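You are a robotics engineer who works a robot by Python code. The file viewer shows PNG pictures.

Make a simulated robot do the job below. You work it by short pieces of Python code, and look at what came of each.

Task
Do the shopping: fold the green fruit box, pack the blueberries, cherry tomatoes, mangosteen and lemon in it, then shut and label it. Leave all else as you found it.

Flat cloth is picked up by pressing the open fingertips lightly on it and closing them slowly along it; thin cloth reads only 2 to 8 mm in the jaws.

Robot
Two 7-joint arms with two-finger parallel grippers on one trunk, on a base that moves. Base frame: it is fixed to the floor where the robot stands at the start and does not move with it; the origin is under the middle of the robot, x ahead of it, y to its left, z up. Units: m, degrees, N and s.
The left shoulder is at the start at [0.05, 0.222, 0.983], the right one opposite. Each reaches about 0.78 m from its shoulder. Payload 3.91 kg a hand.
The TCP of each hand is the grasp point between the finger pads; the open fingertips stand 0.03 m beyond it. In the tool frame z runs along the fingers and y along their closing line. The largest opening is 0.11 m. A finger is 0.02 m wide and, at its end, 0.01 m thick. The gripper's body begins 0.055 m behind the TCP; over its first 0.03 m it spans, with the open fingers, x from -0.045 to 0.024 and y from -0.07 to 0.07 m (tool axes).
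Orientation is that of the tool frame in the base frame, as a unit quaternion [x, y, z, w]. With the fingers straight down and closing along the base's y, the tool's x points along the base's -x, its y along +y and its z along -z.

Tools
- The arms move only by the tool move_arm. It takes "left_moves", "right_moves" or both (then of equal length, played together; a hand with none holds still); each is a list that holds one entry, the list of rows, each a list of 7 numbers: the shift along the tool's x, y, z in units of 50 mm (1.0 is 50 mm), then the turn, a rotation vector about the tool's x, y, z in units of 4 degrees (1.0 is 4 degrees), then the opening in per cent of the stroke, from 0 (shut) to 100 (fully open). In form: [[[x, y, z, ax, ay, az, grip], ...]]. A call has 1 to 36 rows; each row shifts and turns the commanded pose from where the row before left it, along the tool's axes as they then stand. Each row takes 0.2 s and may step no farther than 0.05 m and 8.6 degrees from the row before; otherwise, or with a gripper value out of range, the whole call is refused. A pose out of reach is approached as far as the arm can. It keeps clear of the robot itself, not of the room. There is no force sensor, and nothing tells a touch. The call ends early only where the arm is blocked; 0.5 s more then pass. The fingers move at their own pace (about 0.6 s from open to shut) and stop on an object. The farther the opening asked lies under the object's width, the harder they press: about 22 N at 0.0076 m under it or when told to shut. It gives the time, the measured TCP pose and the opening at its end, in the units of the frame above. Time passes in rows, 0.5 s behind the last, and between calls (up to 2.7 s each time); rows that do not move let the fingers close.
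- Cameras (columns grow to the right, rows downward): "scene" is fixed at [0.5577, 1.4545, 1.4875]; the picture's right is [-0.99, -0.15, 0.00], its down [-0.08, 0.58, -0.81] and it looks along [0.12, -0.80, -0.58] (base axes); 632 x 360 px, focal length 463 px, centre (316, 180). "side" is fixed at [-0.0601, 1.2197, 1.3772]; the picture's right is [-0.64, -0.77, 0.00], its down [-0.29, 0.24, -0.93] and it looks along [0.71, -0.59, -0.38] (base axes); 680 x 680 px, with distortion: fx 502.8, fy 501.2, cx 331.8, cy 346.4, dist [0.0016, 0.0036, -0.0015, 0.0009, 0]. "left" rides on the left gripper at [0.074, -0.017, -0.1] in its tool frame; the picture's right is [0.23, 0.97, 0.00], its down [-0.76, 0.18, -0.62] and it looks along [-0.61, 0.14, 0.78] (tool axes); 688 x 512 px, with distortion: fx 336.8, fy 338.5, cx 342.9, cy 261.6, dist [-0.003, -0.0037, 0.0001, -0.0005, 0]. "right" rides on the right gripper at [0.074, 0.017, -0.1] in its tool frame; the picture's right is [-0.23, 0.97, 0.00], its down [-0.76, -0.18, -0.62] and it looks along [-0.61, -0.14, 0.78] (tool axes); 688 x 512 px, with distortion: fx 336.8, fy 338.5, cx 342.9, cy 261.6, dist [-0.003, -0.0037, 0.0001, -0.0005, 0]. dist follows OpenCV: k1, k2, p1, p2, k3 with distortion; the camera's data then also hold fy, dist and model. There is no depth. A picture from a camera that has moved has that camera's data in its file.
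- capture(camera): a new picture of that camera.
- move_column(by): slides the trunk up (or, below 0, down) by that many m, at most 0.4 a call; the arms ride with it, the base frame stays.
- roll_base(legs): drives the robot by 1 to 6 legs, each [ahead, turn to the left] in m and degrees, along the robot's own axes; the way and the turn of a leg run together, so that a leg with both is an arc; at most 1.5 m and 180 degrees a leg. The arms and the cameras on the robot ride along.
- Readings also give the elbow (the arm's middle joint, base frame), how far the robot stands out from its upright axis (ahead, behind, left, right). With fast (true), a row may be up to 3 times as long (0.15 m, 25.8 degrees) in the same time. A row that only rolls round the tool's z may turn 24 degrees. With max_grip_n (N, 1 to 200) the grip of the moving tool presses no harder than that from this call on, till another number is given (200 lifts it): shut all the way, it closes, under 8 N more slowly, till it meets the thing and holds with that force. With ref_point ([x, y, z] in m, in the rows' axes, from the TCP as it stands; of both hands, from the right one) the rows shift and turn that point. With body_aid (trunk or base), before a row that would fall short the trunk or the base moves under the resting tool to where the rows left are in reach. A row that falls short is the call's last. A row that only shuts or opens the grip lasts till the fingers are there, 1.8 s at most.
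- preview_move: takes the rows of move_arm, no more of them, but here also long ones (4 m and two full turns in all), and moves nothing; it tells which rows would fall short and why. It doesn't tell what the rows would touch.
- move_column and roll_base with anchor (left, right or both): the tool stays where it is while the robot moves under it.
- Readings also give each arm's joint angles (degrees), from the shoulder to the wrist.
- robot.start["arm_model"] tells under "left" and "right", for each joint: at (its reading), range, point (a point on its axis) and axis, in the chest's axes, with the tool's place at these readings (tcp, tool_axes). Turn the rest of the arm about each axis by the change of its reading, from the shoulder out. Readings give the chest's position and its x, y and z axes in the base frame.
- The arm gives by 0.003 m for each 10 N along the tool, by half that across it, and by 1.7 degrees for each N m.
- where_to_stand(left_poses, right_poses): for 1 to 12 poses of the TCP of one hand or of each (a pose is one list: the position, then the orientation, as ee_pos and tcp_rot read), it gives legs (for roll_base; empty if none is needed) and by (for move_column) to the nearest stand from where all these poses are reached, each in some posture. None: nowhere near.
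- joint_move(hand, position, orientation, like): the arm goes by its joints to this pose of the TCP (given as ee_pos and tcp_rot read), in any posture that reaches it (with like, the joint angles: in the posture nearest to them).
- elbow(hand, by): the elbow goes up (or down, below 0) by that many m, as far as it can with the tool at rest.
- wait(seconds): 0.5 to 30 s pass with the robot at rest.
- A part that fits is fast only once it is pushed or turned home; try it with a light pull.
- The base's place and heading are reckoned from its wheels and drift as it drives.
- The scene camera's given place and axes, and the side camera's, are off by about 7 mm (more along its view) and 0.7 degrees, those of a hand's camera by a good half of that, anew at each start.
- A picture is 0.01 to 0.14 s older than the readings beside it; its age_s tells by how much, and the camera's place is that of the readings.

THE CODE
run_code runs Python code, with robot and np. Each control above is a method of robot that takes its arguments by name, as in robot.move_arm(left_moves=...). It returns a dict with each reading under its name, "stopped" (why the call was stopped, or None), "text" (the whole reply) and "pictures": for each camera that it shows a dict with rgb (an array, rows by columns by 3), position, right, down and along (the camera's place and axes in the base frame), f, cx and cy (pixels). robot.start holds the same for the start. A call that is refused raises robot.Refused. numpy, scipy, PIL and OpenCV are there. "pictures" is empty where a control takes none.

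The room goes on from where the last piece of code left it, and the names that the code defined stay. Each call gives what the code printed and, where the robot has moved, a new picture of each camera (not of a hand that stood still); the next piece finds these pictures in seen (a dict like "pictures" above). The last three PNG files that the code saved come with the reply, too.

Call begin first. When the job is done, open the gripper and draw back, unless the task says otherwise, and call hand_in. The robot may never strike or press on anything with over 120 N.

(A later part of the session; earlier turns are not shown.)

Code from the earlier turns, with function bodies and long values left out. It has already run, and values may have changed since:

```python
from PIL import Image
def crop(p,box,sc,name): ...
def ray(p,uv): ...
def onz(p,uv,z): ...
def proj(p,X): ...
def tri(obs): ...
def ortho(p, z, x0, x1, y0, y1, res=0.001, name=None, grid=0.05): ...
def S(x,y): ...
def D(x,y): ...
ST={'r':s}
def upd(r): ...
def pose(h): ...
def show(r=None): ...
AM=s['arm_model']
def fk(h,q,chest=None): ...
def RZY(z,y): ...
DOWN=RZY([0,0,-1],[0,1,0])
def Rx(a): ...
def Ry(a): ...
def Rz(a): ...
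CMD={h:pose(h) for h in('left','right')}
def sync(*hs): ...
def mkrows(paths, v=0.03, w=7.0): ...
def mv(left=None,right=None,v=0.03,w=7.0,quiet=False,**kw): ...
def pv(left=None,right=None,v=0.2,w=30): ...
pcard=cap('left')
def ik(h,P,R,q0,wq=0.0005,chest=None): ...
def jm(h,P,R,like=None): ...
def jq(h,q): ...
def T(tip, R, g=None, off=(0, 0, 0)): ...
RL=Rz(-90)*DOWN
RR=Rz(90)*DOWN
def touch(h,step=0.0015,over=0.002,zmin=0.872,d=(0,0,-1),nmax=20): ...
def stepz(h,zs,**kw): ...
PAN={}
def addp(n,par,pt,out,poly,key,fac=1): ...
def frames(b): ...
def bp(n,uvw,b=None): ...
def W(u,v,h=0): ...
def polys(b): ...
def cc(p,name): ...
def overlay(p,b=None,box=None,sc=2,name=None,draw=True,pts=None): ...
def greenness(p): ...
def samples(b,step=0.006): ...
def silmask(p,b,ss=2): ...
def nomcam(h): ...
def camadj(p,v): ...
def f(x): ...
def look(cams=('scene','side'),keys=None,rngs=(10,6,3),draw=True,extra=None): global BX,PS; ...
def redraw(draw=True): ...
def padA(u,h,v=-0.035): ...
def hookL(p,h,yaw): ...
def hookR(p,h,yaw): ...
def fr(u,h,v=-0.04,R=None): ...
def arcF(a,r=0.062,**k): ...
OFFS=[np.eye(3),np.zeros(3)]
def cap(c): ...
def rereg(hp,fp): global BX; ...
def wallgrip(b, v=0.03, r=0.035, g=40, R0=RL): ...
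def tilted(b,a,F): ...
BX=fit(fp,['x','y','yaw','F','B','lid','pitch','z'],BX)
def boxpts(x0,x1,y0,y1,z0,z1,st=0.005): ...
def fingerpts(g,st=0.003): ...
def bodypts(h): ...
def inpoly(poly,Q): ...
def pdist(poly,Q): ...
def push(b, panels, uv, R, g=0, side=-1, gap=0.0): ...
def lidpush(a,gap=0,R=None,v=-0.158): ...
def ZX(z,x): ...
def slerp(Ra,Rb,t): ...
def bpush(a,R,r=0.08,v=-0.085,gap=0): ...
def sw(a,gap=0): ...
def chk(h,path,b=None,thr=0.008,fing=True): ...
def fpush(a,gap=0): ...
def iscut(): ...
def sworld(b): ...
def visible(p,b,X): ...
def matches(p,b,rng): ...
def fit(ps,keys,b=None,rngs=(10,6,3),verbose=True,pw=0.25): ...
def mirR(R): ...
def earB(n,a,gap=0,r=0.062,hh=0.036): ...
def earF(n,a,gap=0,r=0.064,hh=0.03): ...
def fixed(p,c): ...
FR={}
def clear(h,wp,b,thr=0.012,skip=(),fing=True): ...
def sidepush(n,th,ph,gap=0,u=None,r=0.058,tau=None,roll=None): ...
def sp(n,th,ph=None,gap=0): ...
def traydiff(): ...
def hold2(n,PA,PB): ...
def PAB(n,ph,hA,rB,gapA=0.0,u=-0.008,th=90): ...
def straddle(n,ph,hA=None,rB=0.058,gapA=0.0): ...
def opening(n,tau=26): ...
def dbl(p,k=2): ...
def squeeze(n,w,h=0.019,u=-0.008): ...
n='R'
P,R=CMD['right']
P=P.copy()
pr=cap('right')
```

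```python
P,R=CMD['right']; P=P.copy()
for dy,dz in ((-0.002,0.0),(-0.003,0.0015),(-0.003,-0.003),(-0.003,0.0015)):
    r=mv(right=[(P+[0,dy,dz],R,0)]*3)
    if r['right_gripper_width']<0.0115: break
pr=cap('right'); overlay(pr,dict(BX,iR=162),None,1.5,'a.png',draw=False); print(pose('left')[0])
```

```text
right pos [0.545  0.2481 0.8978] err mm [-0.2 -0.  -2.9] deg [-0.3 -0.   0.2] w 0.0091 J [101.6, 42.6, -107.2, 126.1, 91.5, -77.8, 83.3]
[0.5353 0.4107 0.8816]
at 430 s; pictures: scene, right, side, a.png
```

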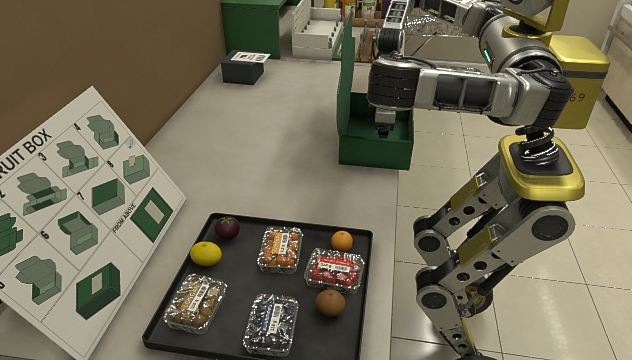

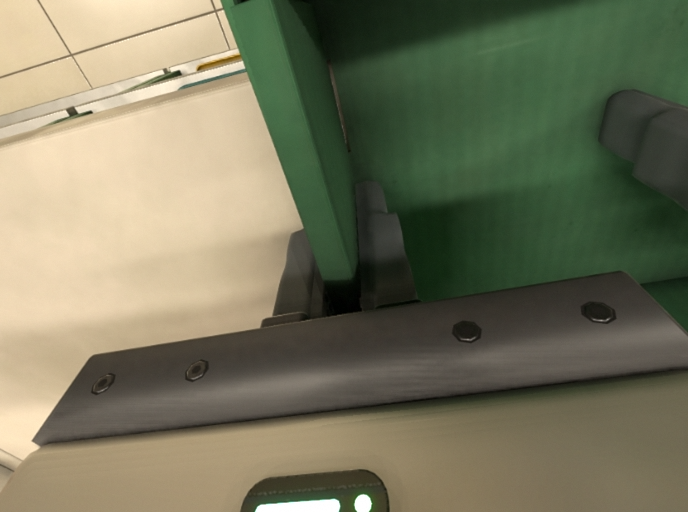

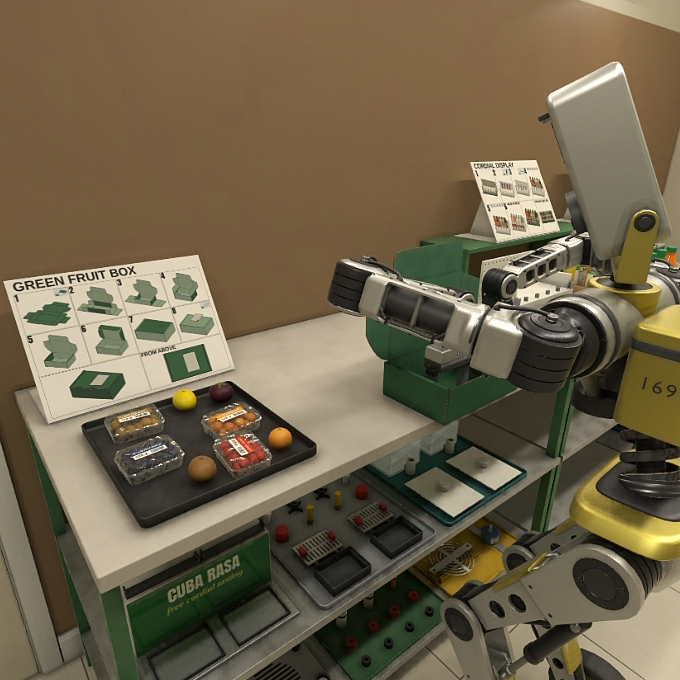

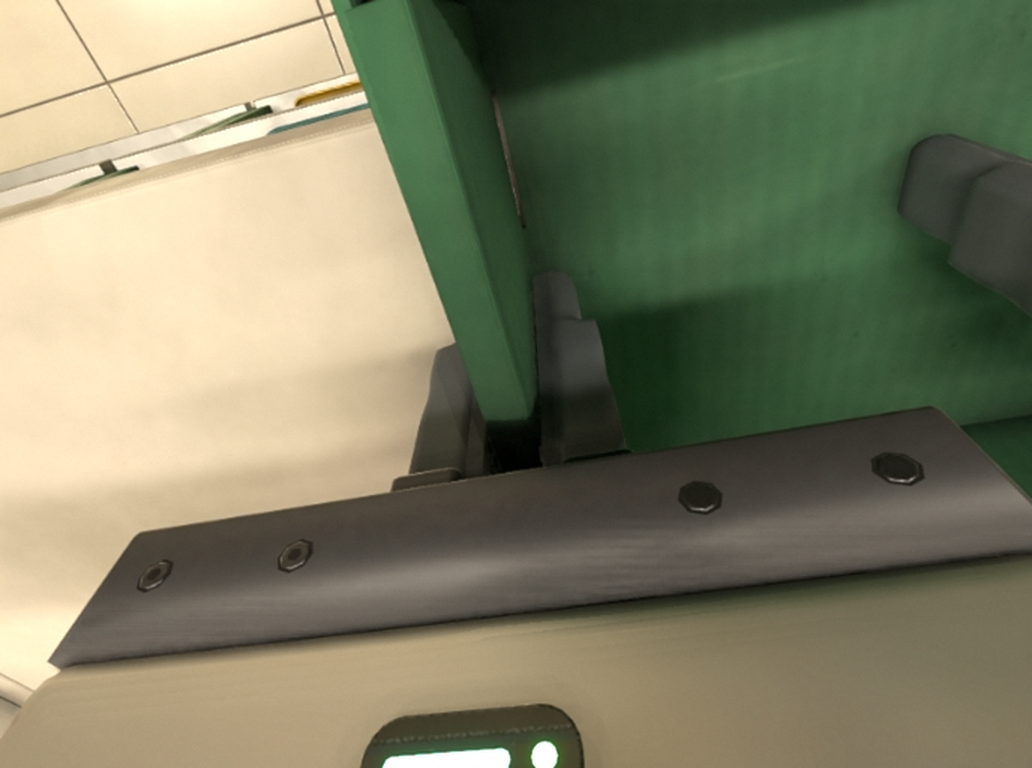

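```python
p,R=CMD['right']; p=p.copy(); p[2]=0.895
mv(right=[(p,R,0)]*3)
mv(right=[(p,R,g) for g in (10,14,18,22,26,30,35,40,40,40)])
pr=cap('right'); overlay(pr,BX,None,1.5,'a.png',draw=False)
im=Image.fromarray(pcard['rgb'].astype(np.uint8)); im.resize((im.width*2,im.height*2),Image.LANCZOS).save('b.png')
```

```text
right pos [0.545  0.2481 0.8976] err mm [-0.2 -0.   2.6] deg [-0.3 -0.   0.2] w 0.009 J [101.5, 42.6, -107.2, 126.0, 91.5, -77.9, 83.2]
right pos [0.5445 0.2498 0.8931] err mm [-0.7  1.7 -1.9] deg [-0.5 -0.  -0.1] w 0.0442 J [101.2, 42.0, -107.3, 125.9, 91.1, -77.6, 84.0]
at 434 s; pictures: scene, right, side, a.png, b.png
```

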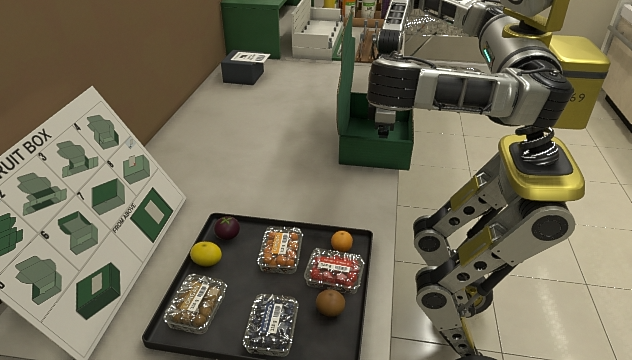

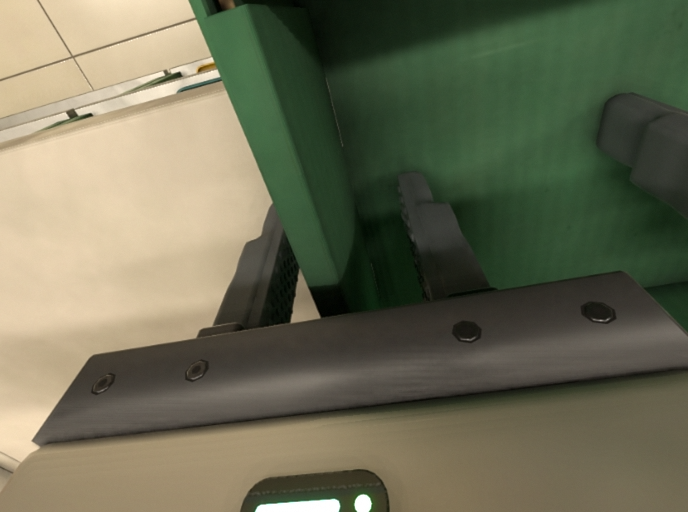

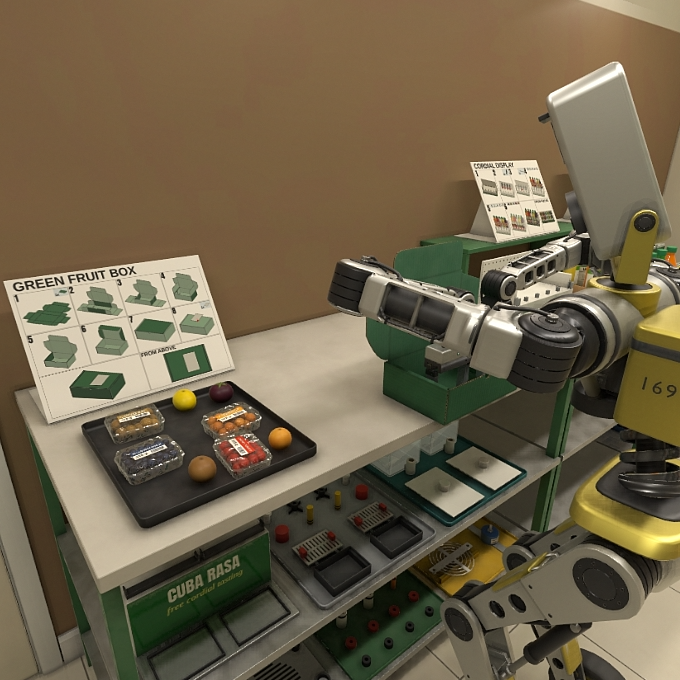

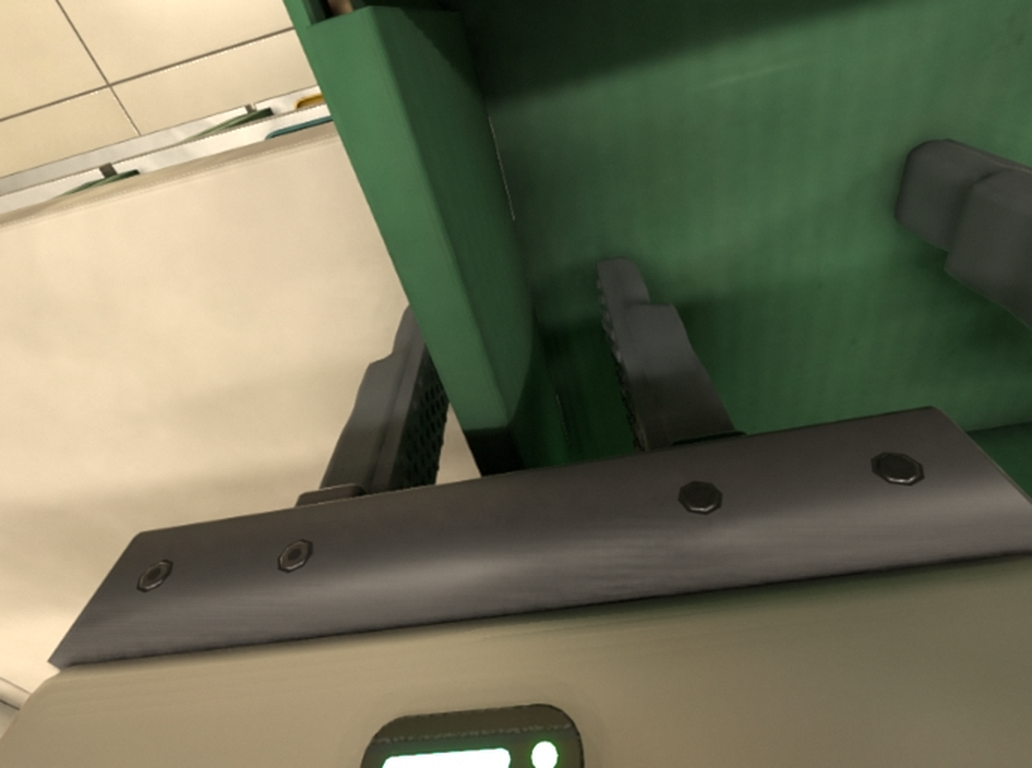

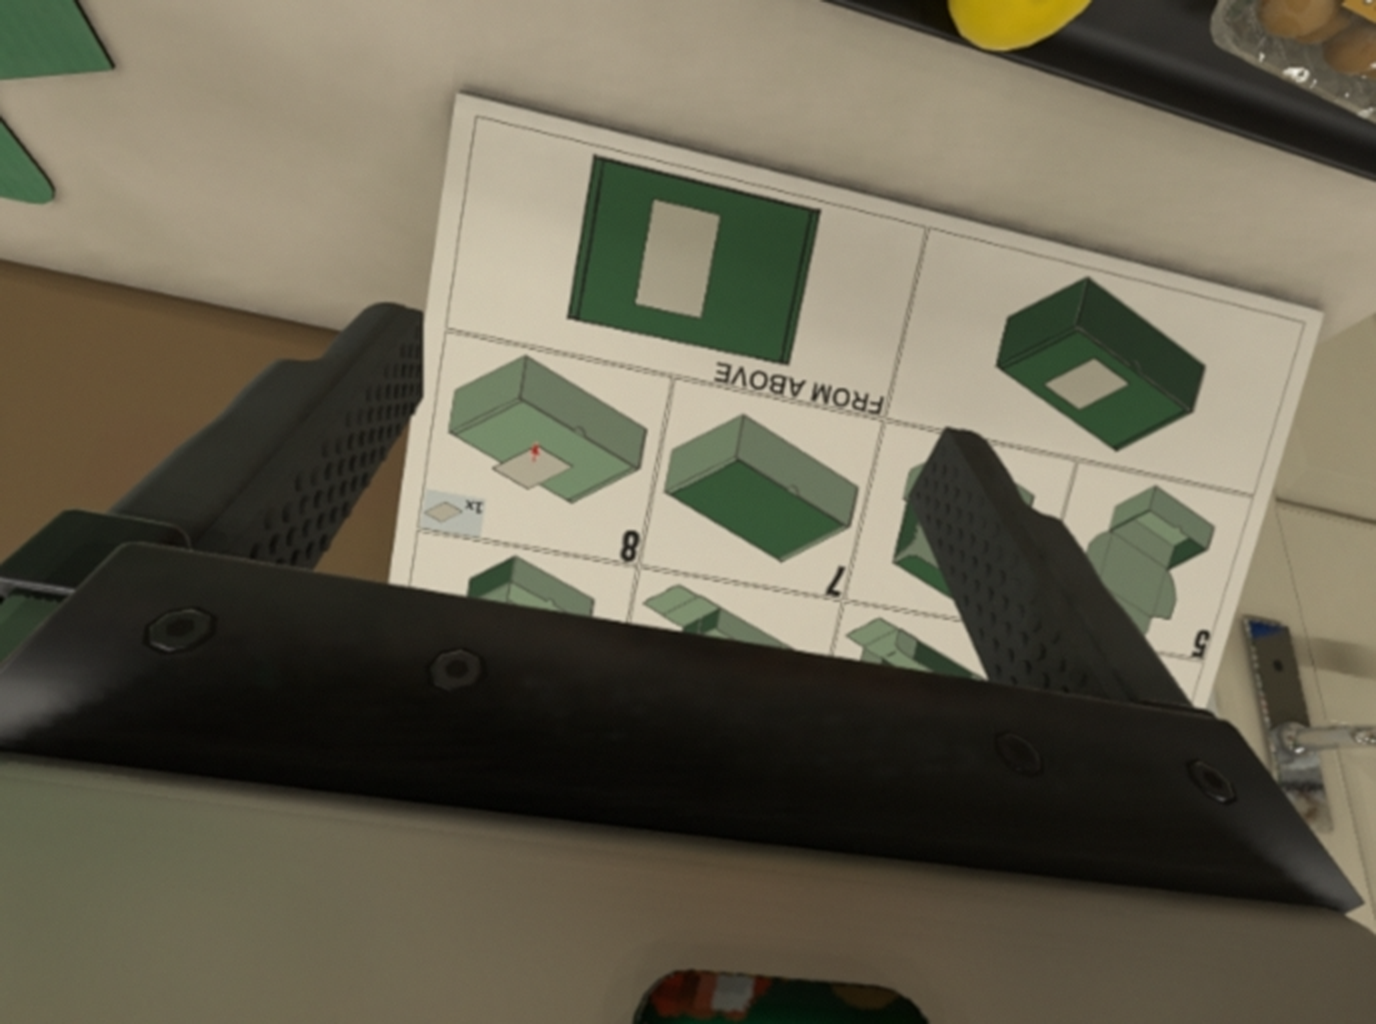

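```python
BX.update(sR=90,iR=180)
pl_=CMD['left'][0].copy()
mv(left=[(pl_+[0,0,0.006],None,80),(pl_+[0,0,0.014],None,80),(np.array([pl_[0],pl_[1],1.02]),None,80),(np.array([0.54,0.52,1.04]),DOWN,80)],v=0.025)
p,R=CMD['right']; p=p.copy(); p[1]=0.2475; p[2]=0.897
mv(right=[(p,R,20),(p,R,0),(p,R,0)],max_grip_n=15)
mv(right=[(p+[0,0,0.002],R,0),(p+[0.132,0.006,0.003],R,0)],v=0.008)
look(('scene','side'),None,draw=False)
BX.update(x=BX['x']+0.132,y=BX['y']+0.006)
look(('scene','side','right'),['x','y','yaw','F','B','lid'],rngs=(8,4))
print(PAN['dL']['poly'],PAN['tuck']['poly'],PAN['lid']['poly'])
```

```text
left pos [0.5394 0.5204 1.0394] err mm [-0.6  0.4 -0.6] deg [-0.3  0.1 -0.1] w 0.0881 J [115.7, 44.2, -93.0, 120.9, 113.6, -93.1, 75.3]
right pos [0.5448 0.2491 0.8935] err mm [-0.4  1.6 -3.5] deg [-0.1  0.1  0. ] w 0.0093 J [101.3, 42.4, -107.1, 126.0, 91.3, -77.7, 83.7]
right pos [0.6772 0.2546 0.8983] err mm [-0.   1.1 -1.7] deg [-0.1 -0.  -0.1] w 0.0093 J [98.5, 32.4, -105.3, 93.7, 96.5, -79.1, 61.2]
n [451, 227, 22] med 0.69 {'x': 0.6875, 'y': 0.376, 'yaw': -0.3, 'F': 87.4, 'B': 91.4, 'lid': -3.1}
[[0.1675 0.1175 0.    ]
 [0.1725 0.1345 0.    ]
 [0.1855 0.1505 0.    ]
 [0.2085 0.1695 0.    ]
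 [0.2395 0.1865 0.    ]
 [0.3055 0.1865 0.    ]
 [0.3295 0.1175 0.    ]] [[ 0.3355 -0.113   0.    ]
 [ 0.3935 -0.112   0.    ]
 [ 0.4045 -0.107   0.    ]
 [ 0.4085 -0.096   0.    ]
 [ 0.4085  0.096   0.    ]
 [ 0.4045  0.107   0.    ]
 [ 0.3935  0.112   0.    ]
 [ 0.3355  0.113   0.    ]] [[ 0.1655 -0.1175  0.    ]
 [ 0.3355 -0.1175  0.    ]
 [ 0.3355  0.1175  0.    ]
 [ 0.1655  0.1175  0.    ]]
at 443 s; pictures: scene, right, left, side, o_scene.png, o_side.png, o_right.png
```

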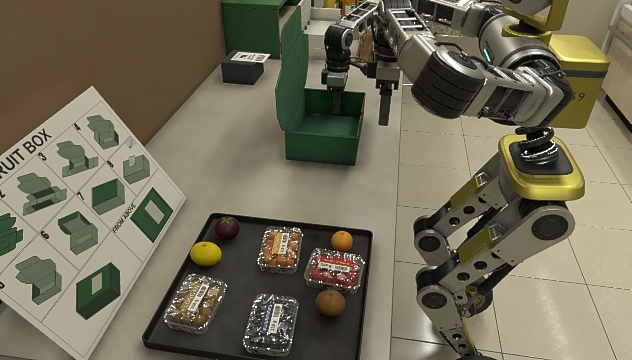

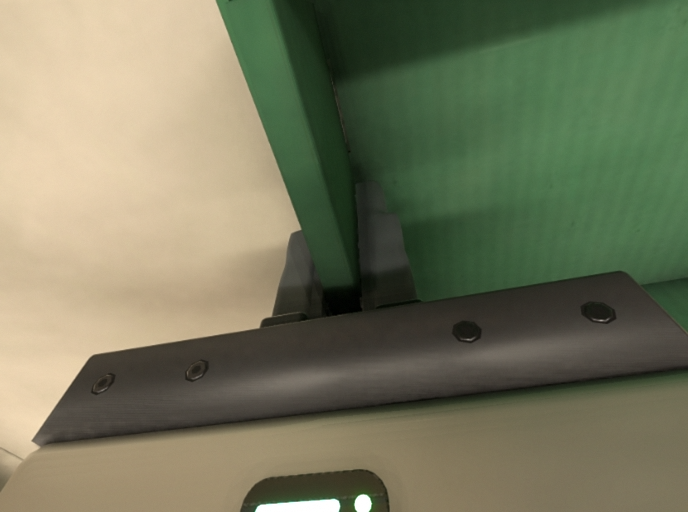

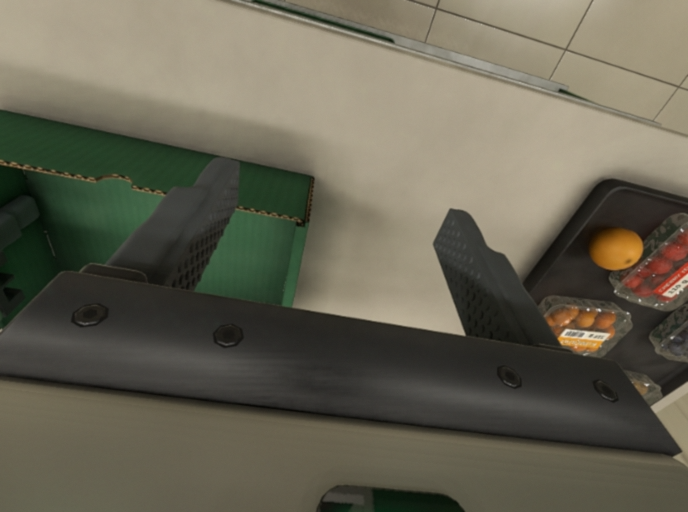

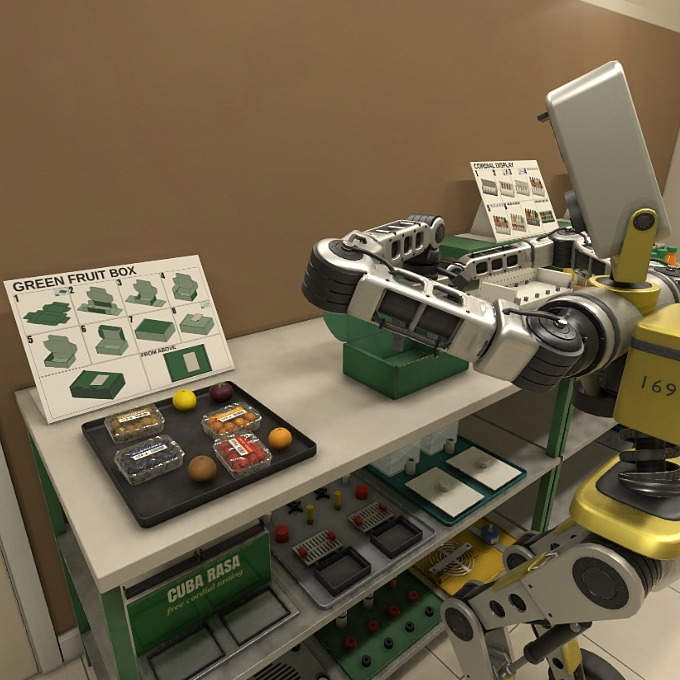

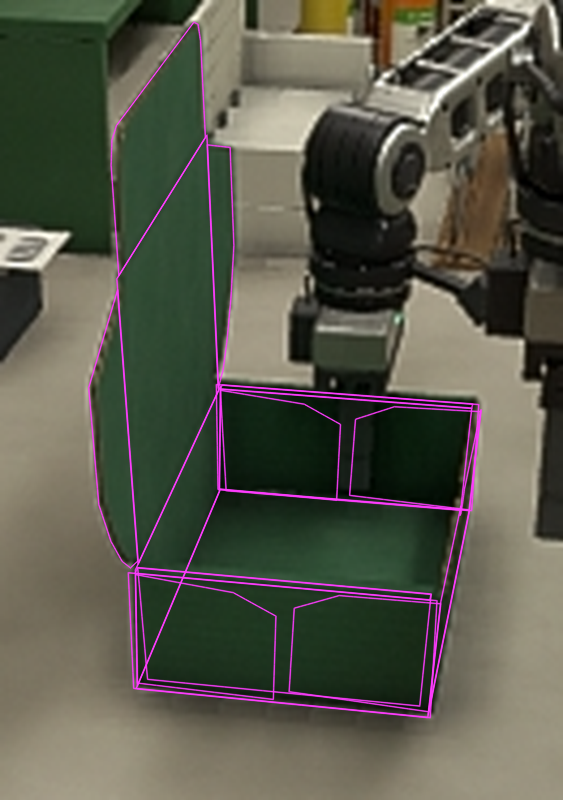

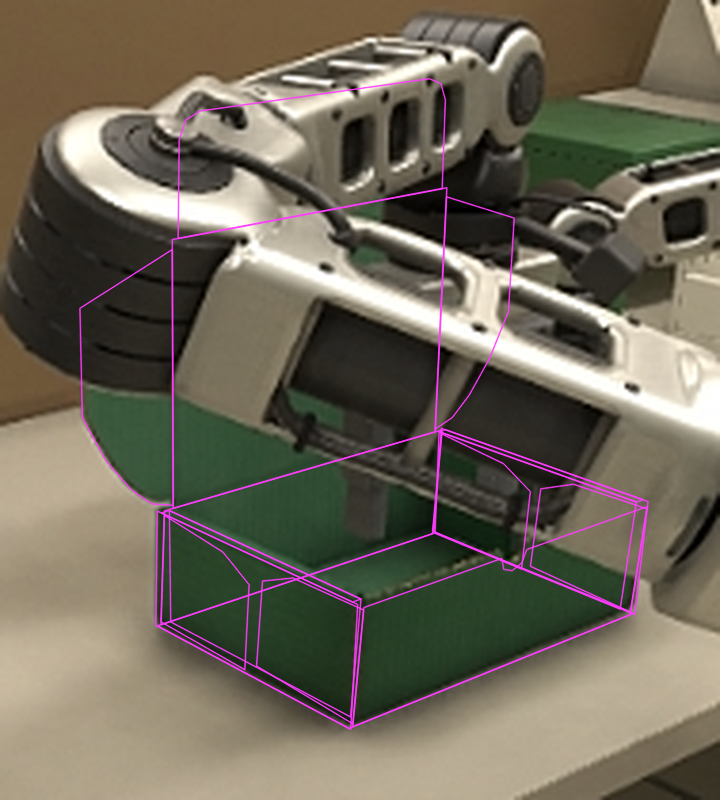

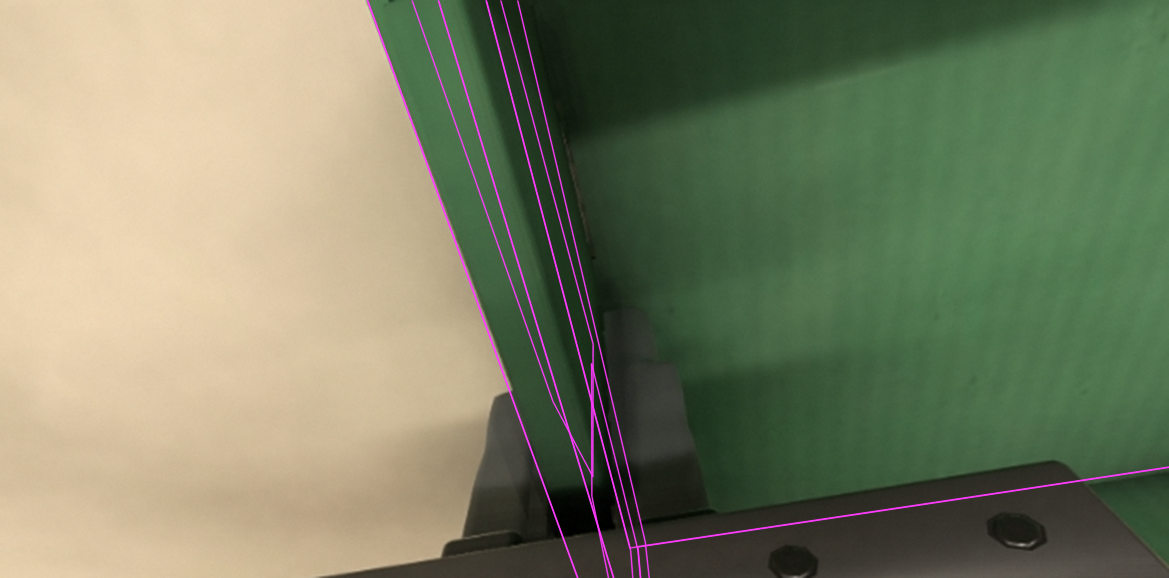

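```python
p,R=CMD['right']; p=p.copy(); p[2]=0.8945
mv(right=[(p,R,0),(p,R,0),(p,R,15),(p,R,30),(p,R,30)])
r=mv(right=[(np.array([p[0],p[1],1.0]),R,30),(np.array([0.60,0.14,1.04]),DOWN,30)],v=0.025)
look(('scene','side','right'),['x','y','yaw','F','B','lid'],rngs=(6,3))
print(r['text'])
print(FR, AM['left']['range'])
```

```text
right pos [0.678  0.2539 0.8927] err mm [ 0.8  0.4 -1.8] deg [-0.1  0.1  0. ] w 0.0333 J [98.5, 32.4, -104.9, 93.6, 96.7, -79.5, 61.0]
right pos [0.6015 0.1393 1.0385] err mm [ 1.5 -0.7 -1.5] deg [0.  0.  0.1] w 0.0333 J [116.5, 57.5, -96.9, 111.1, 108.9, -99.4, 55.7]
n [492, 230, 133] med 0.27 {'x': 0.6861, 'y': 0.3776, 'yaw': 0.1, 'F': 90.4, 'B': 89.4, 'lid': -0.3}
time: 446.5
left_ee_pos: [0.5377, 0.5212, 1.0386]
left_tcp_rot: [0.001, 1.0, 0.0, -0.001]
left_gripper_width: 0.0881
left_joint angles: [116.3, 43.7, -92.4, 120.3, 114.4, -94.1, 75.4]
left_elbow: [0.45, 0.7915, 1.1998]
right_ee_pos: [0.6015, 0.1393, 1.0385]
right_tcp_rot: [-0.001, 1.0, 0.0, 0.0]
right_gripper_width: 0.0333
right_joint angles: [116.5, 57.5, -96.9, 111.1, 108.9, -99.4, 55.7]
right_elbow: [0.427, -0.0838, 1.1781]
right joints allow a turn about the tool's z of: [120.0, -230.0]
trunk travel left (down, up): [-0.342, 0.141]
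robot x, y, heading: [0.2043, 0.3715, 1.5]
stands out: [0.437, 0.293, 0.473, 0.527]
chest position: [0.2049, 0.3724, 1.099]
chest axes: [[0.9996, 0.0268, -0.0001], [-0.0268, 0.9996, -0.0001], [0.0001, 0.0001, 1.0]]
{'lemon': array([0.8429, 0.8753, 0.8737]), 'mango': array([0.8275, 0.7987, 0.8731]), 'orange': array([0.5925, 0.7998, 0.8774]), 'kiwi': array([0.5929, 0.951 , 0.877 ])} [[-66.0, 170.0], [-23.0, 147.0], [-147.0, 147.0], [2.0, 144.0], [-164.0, 164.0], [-115.0, 115.0], [-172.0, 172.0]]
at 446 s; pictures: scene, right, side, o_scene.png, o_side.png, o_right.png
```

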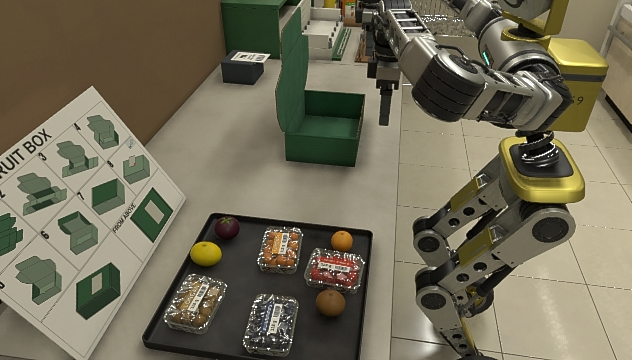

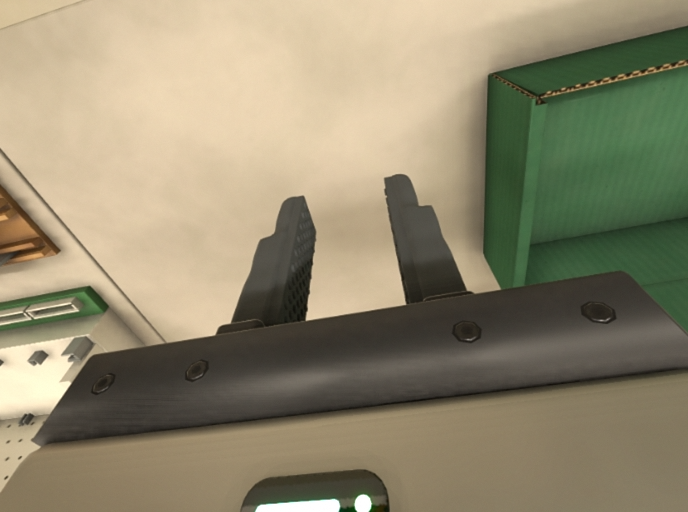

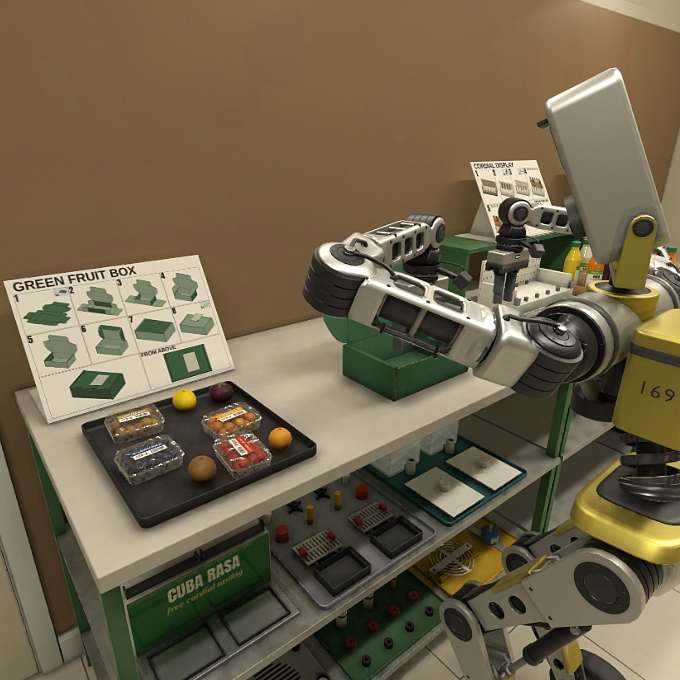

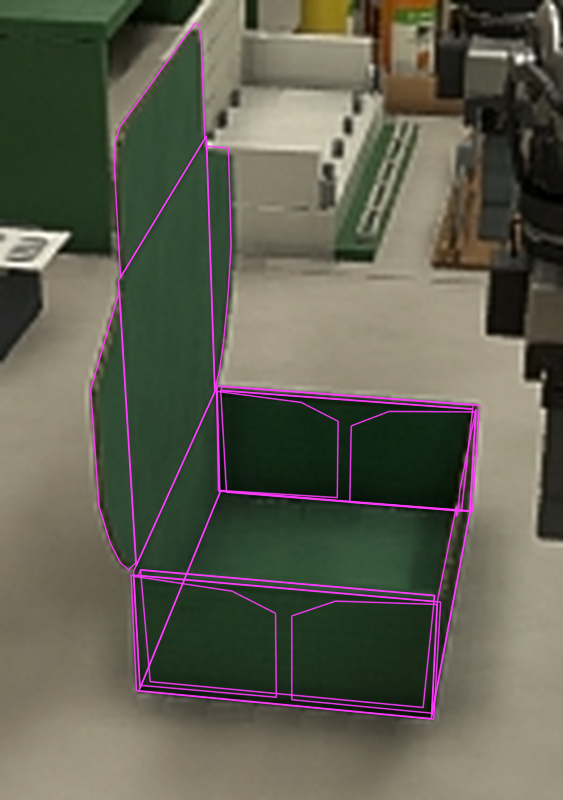

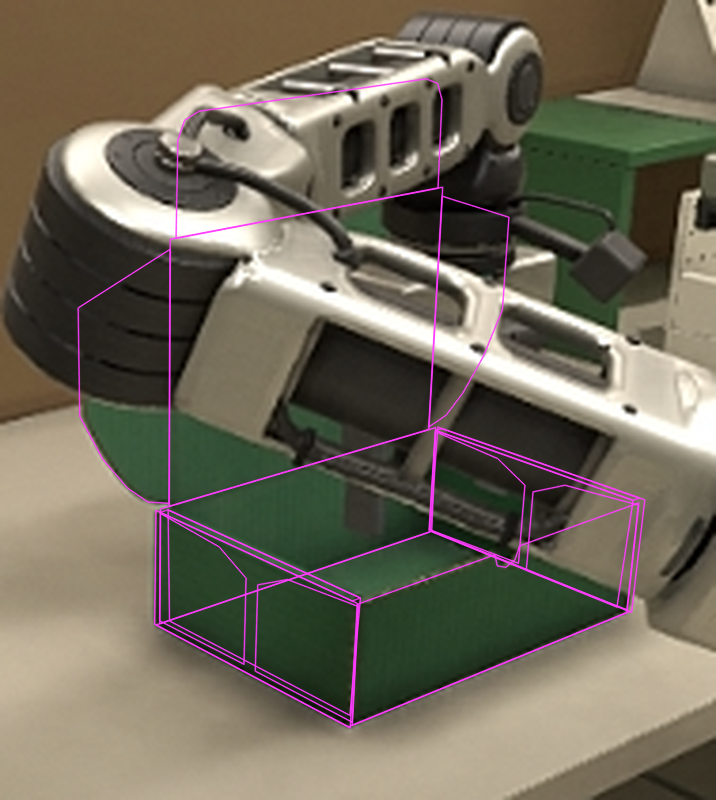

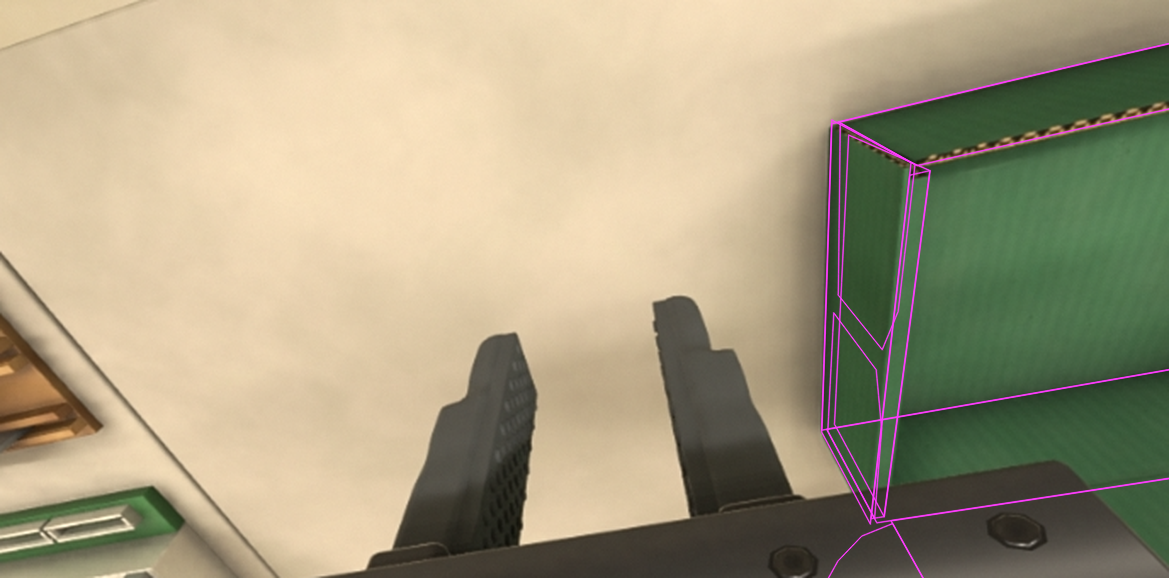

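```python
print(robot.start['stands out'],robot.start['chest position'])
r=ST['r']; c0=np.array(r['chest position']);C0=np.array(r['chest axes']).T
q0=r['left_joint angles']
for dx in (0,0.04):
  for nm,P,R in [('tom',(0.596,0.875,0.90),DOWN),('tomRL',(0.596,0.875,0.90),RL),('tomRR',(0.596,0.875,0.90),RR),('blueRL',(0.683,1.0,0.90),RL),('blueRR',(0.683,1.0,0.90),RR),('blueRRup',(0.683,1.0,1.0),RR),
               ('mang',(0.8275,0.799,0.893),Ry(-12)*DOWN),('lem',(0.843,0.875,0.893),Ry(-20)*DOWN),('box',(0.72,0.33,0.9),DOWN),('boxup',(0.72,0.33,1.02),DOWN)]:
    q,e,a=ik('left',np.array(P),R,q0,chest=(c0+[dx,0,0],C0)); print(dx,nm,np.round(q),round(e*1000,1),round(a,1))
print((Ry(-20)*DOWN).apply([0,0,1]))
crop(cap('scene'),(340,150,560,360),4,'a.png')
```

```text
[0.386, 0.293, 0.621, 0.298] [-0.0004, -0.0004, 0.9832]
0 tom [ 103.   81. -107.   89.   92.  -86.    7.] 0.0 0.0
0 tomRL [ 103.   81. -107.   89.   92.  -86.  -83.] 0.0 0.0
0 tomRR [ 103.   81. -107.   89.   92.  -86.   97.] 0.0 0.0
0 blueRL [  90.   45. -100.    8.  100.  -87. -129.] 3.3 0.9
0 blueRR [  90.   45. -102.    8.  102.  -87.   51.] 3.3 0.9
0 blueRRup [ 103.   45. -104.    8.   96.  -97.   51.] 7.0 1.9
0 mang [  91.   33. -101.   29.  101.  -73.   -6.] 0.0 0.0
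0 lem [ 87.  30. -92.   8. 102. -67. -26.] 6.7 1.7
0 box [  95.   -5. -102.   53.  102.  -83.   56.] 0.0 0.0
0 boxup [107.  -7. -97.  47. 108. -95.  53.] 0.0 0.0
0.04 tom [ 104.   89. -106.   98.   90.  -88.    8.] 0.0 0.0
0.04 tomRL [ 104.   89. -106.   98.   90.  -88.  -82.] 0.0 0.0
0.04 tomRR [ 104.   89. -106.   98.   90.  -88.   98.] 0.0 0.0
0.04 blueRL [  95.   63. -104.   40.   99.  -86. -116.] 0.0 0.0
0.04 blueRR [  97.   63. -108.   40.  101.  -85.   64.] 0.0 0.0
0.04 blueRRup [ 110.   60. -108.   34.   96.  -98.   62.] 0.0 0.0
0.04 mang [  94.   47. -103.   54.   97.  -71.    5.] 0.0 0.0
0.04 lem [  91.   48. -100.   40.  101.  -65.  -10.] 0.0 0.0
0.04 box [  97.   -0. -102.   68.  101.  -81.   66.] 0.0 0.0
0.04 boxup [108.  -1. -96.  64. 109. -93.  63.] 0.0 0.0
[ 0.342   0.     -0.9397]
at 446 s; pictures: a.png
```

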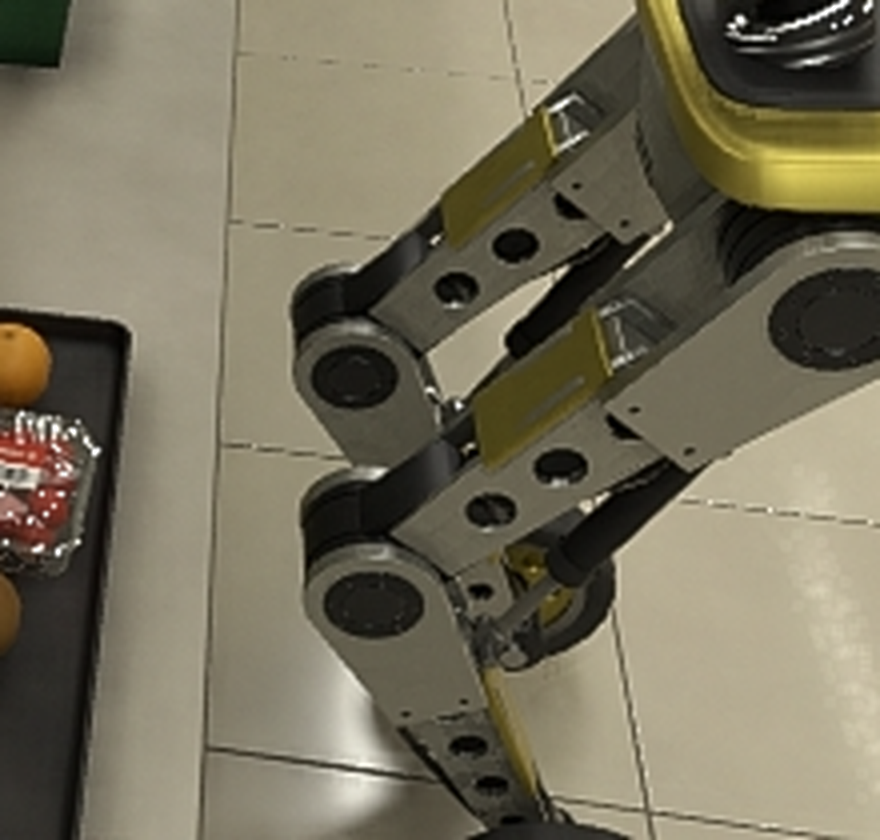

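```python
pc=cap('scene'); ps=cap('side')
print(tri([(pc,(433,301)),(ps,(462,628))]))
for z in (0.3,0.4,0.5): print(onz(pc,(416,300),z))
r=upd(robot.roll_base(legs=[[0.04,0]])); sync(); show()
```

```text
(array([0.3456, 0.528 , 0.4274]), [0.0019863606685064958, 0.001986360668506363])
[0.3779 0.4255 0.3   ]
[0.3906 0.5117 0.4   ]
[0.4033 0.5979 0.5   ]
t 448.8 stopped stopped in leg 1: the robot was blocked (the scanner: something stands in the base's way); the commanded pose is now the measured one base [0.2081, 0.3772, 1.2] chest [0.2102, 0.3737, 1.0999] out [0.438, 0.293, 0.473, 0.527]
  left [0.5434 0.52   1.0393] z [-0.002  0.    -1.   ] y [ 0.002  1.    -0.   ] w 0.0881 J [116.3, 43.7, -92.4, 120.3, 114.4, -94.1, 75.4] elb [0.4539, 0.7909, 1.1998]
  right [0.605  0.141  1.0384] z [-0.002 -0.002 -1.   ] y [-0.002  1.    -0.002] w 0.0333 J [116.5, 57.4, -96.9, 111.0, 108.9, -99.4, 55.7] elb [0.4336, -0.0852, 1.1762]
at 449 s; pictures: scene, right, left, side
```

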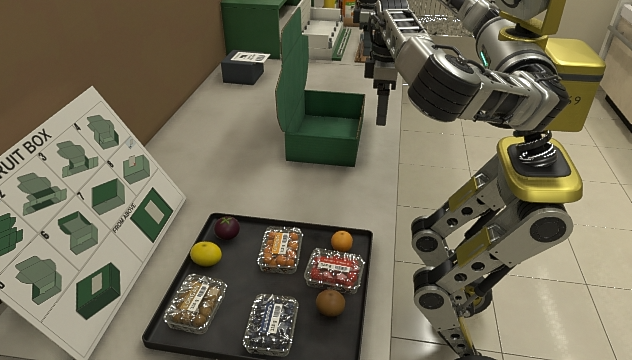

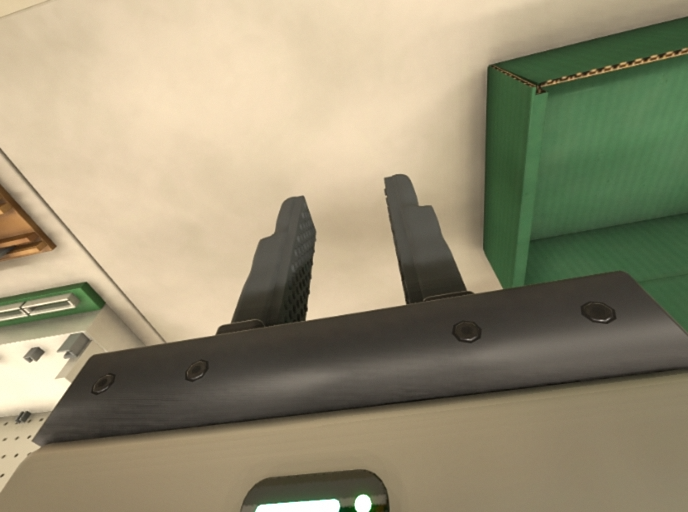

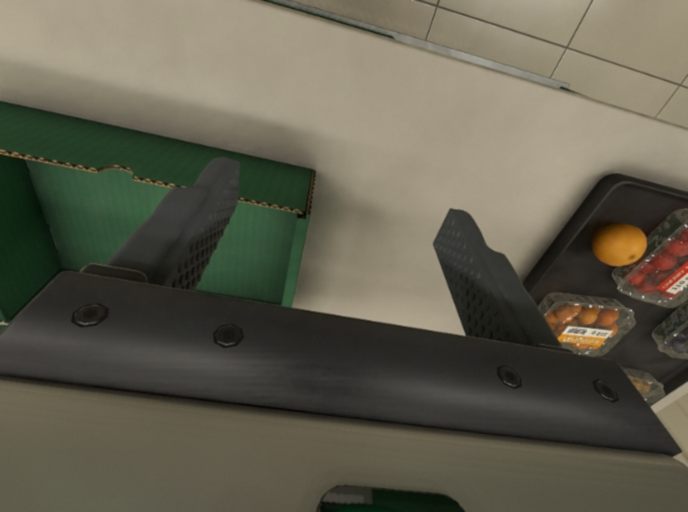

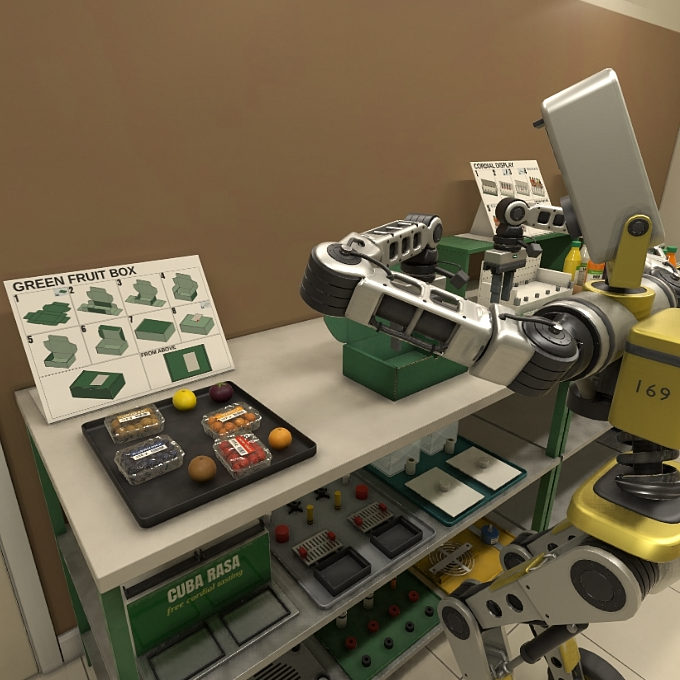

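```python
print(OFFS)
hp=[cap('left'),cap('right')]; fp=[cap('scene'),cap('side')]
fit(hp,['x','y','yaw'],BX); fit(fp,['x','y','yaw'],BX)
mv(left=[(np.array([0.575,0.72,1.04]),DOWN,100),(np.array([0.575,0.875,1.0]),DOWN,100)],v=0.03)
pt1=cap('left')
overlay(pt1,None,(0,0,688,340),1.8,'a.png',draw=False)
ortho(pt1,0.885,0.50,0.78,0.74,1.08,0.0003,'b.png',grid=0.02);
```

```text
[array([[ 1.    , -0.0052,  0.    ],
       [ 0.0052,  1.    ,  0.    ],
       [ 0.    ,  0.    ,  1.    ]]), array([-0.0006, -0.0046,  0.    ])]
n [166, 132] med 0.29 {'x': 0.687, 'y': 0.378, 'yaw': -0.2}
n [488, 227] med 0.29 {'x': 0.6856, 'y': 0.3788, 'yaw': -0.2}
left pos [0.5729 0.8772 0.9987] err mm [-2.1  2.2 -1.3] deg [-0.2 -0.2 -0.1] w 0.1098 J [108.4, 84.0, -93.4, 92.3, 92.7, -104.5, 6.9]
at 452 s; pictures: scene, left, side, a.png, b.png
```

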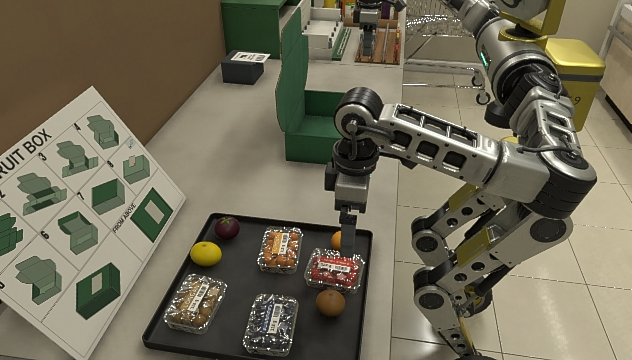

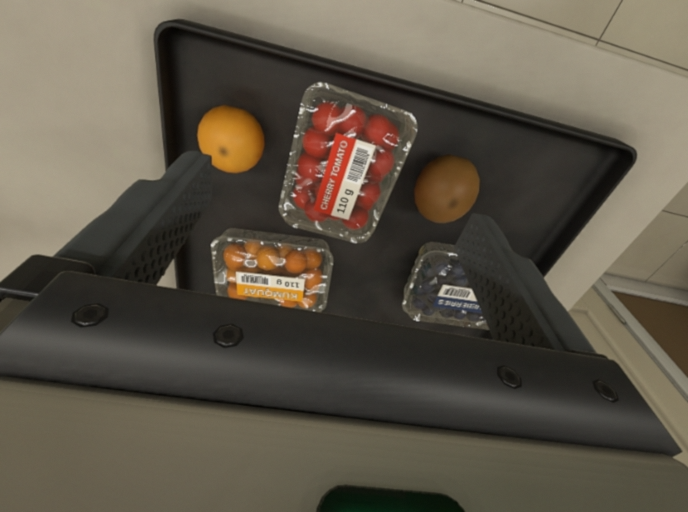

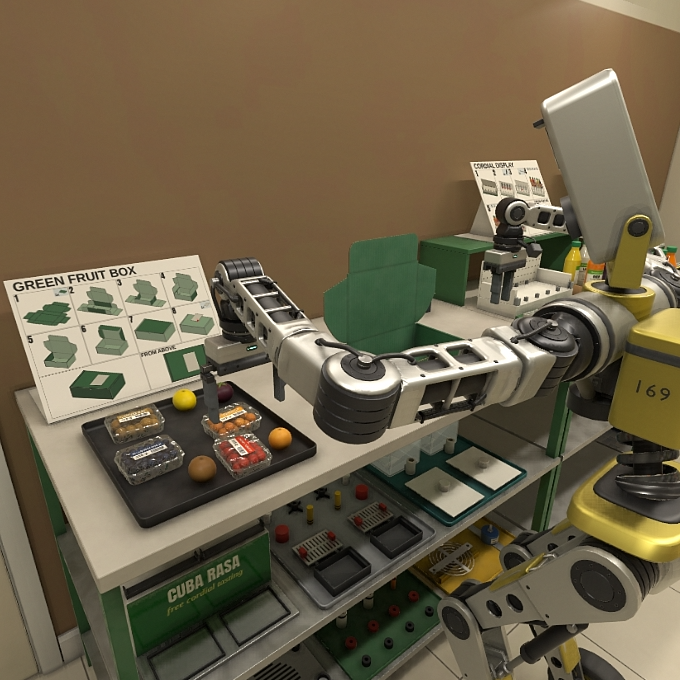

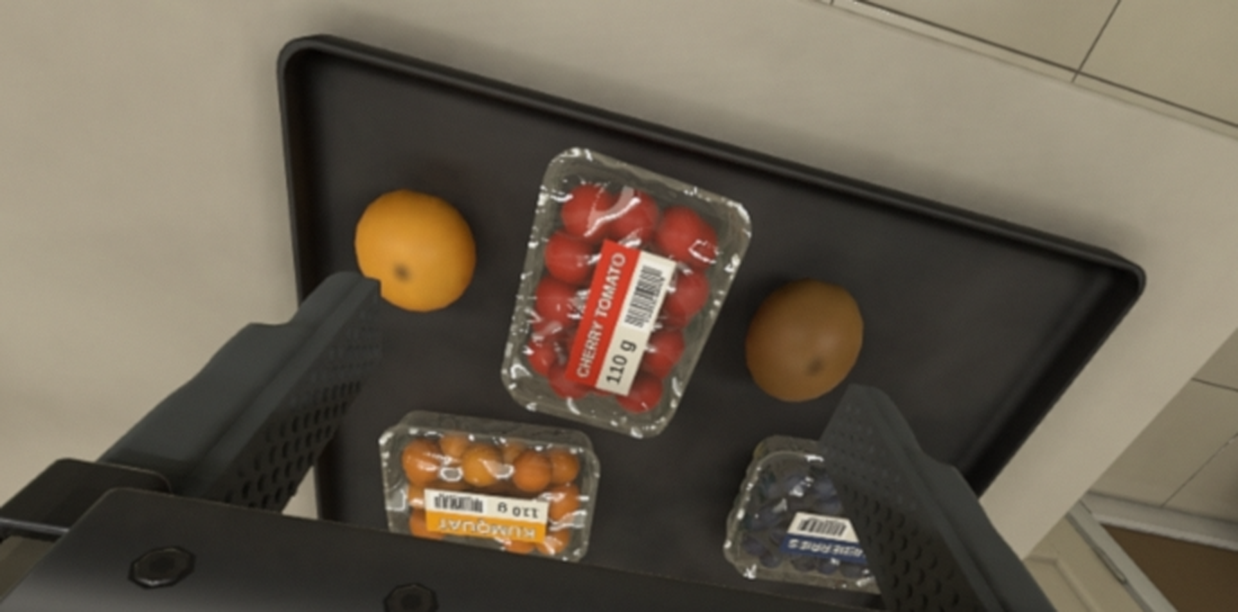

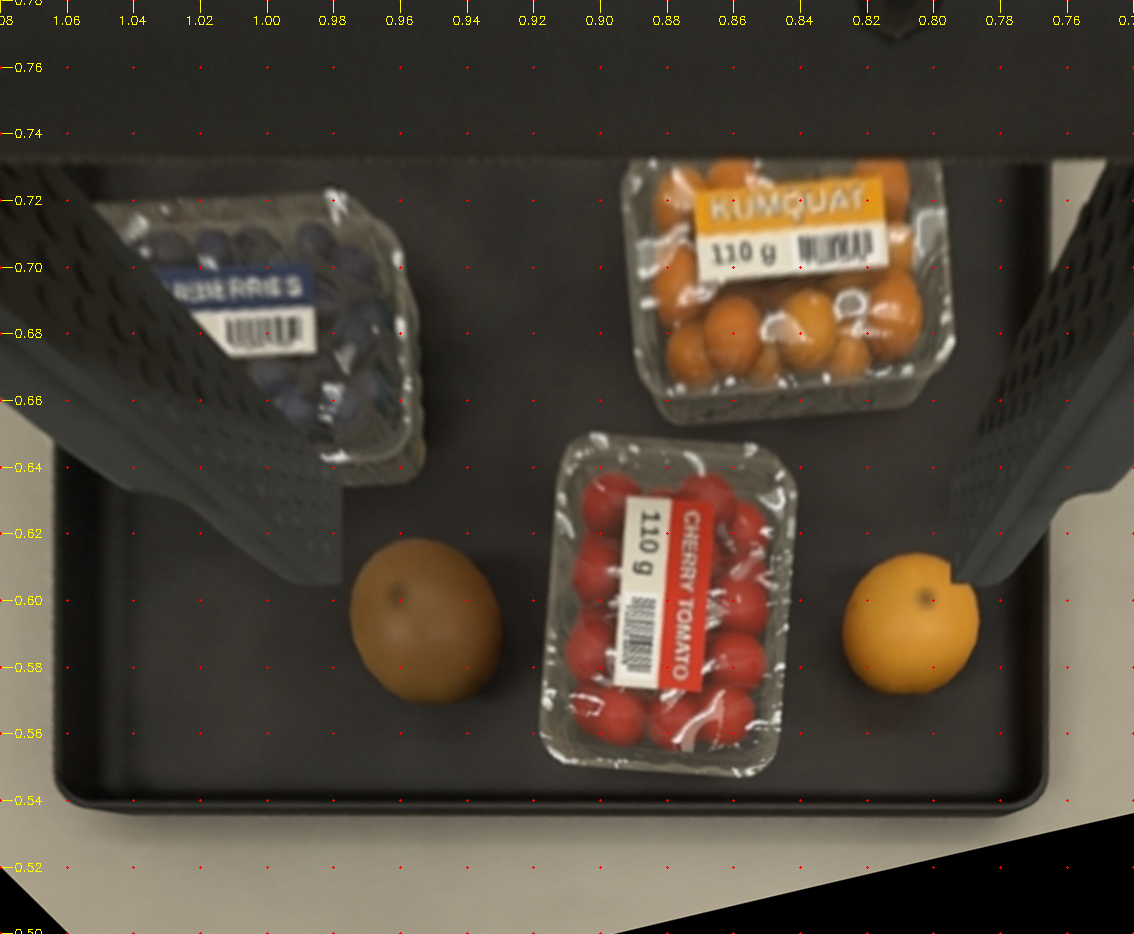

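```python
Rt=Rz(-4)*DOWN
mv(left=[(np.array([0.575,0.880,0.945]),Rt,72),(np.array([0.575,0.880,0.945]),Rt,72)],v=0.02)
pt2=cap('left')
a=ortho(pt1,0.893,0.53,0.68,0.78,0.98,0.0003,None,grid=0.01); b=ortho(pt2,0.893,0.53,0.68,0.78,0.98,0.0003,None,grid=0.01)
Image.fromarray(np.hstack([a,b])).save('b.png')
overlay(pt2,None,(0,0,688,340),1.8,'a.png',draw=False)
```

```text
left pos [0.5752 0.8817 0.9448] err mm [ 0.2  1.7 -0.2] deg [-0.  -0.2  0.2] w 0.0791 J [102.0, 85.7, -96.3, 93.5, 91.3, -95.5, 2.5]
at 453 s; pictures: scene, left, side, b.png, a.png
```

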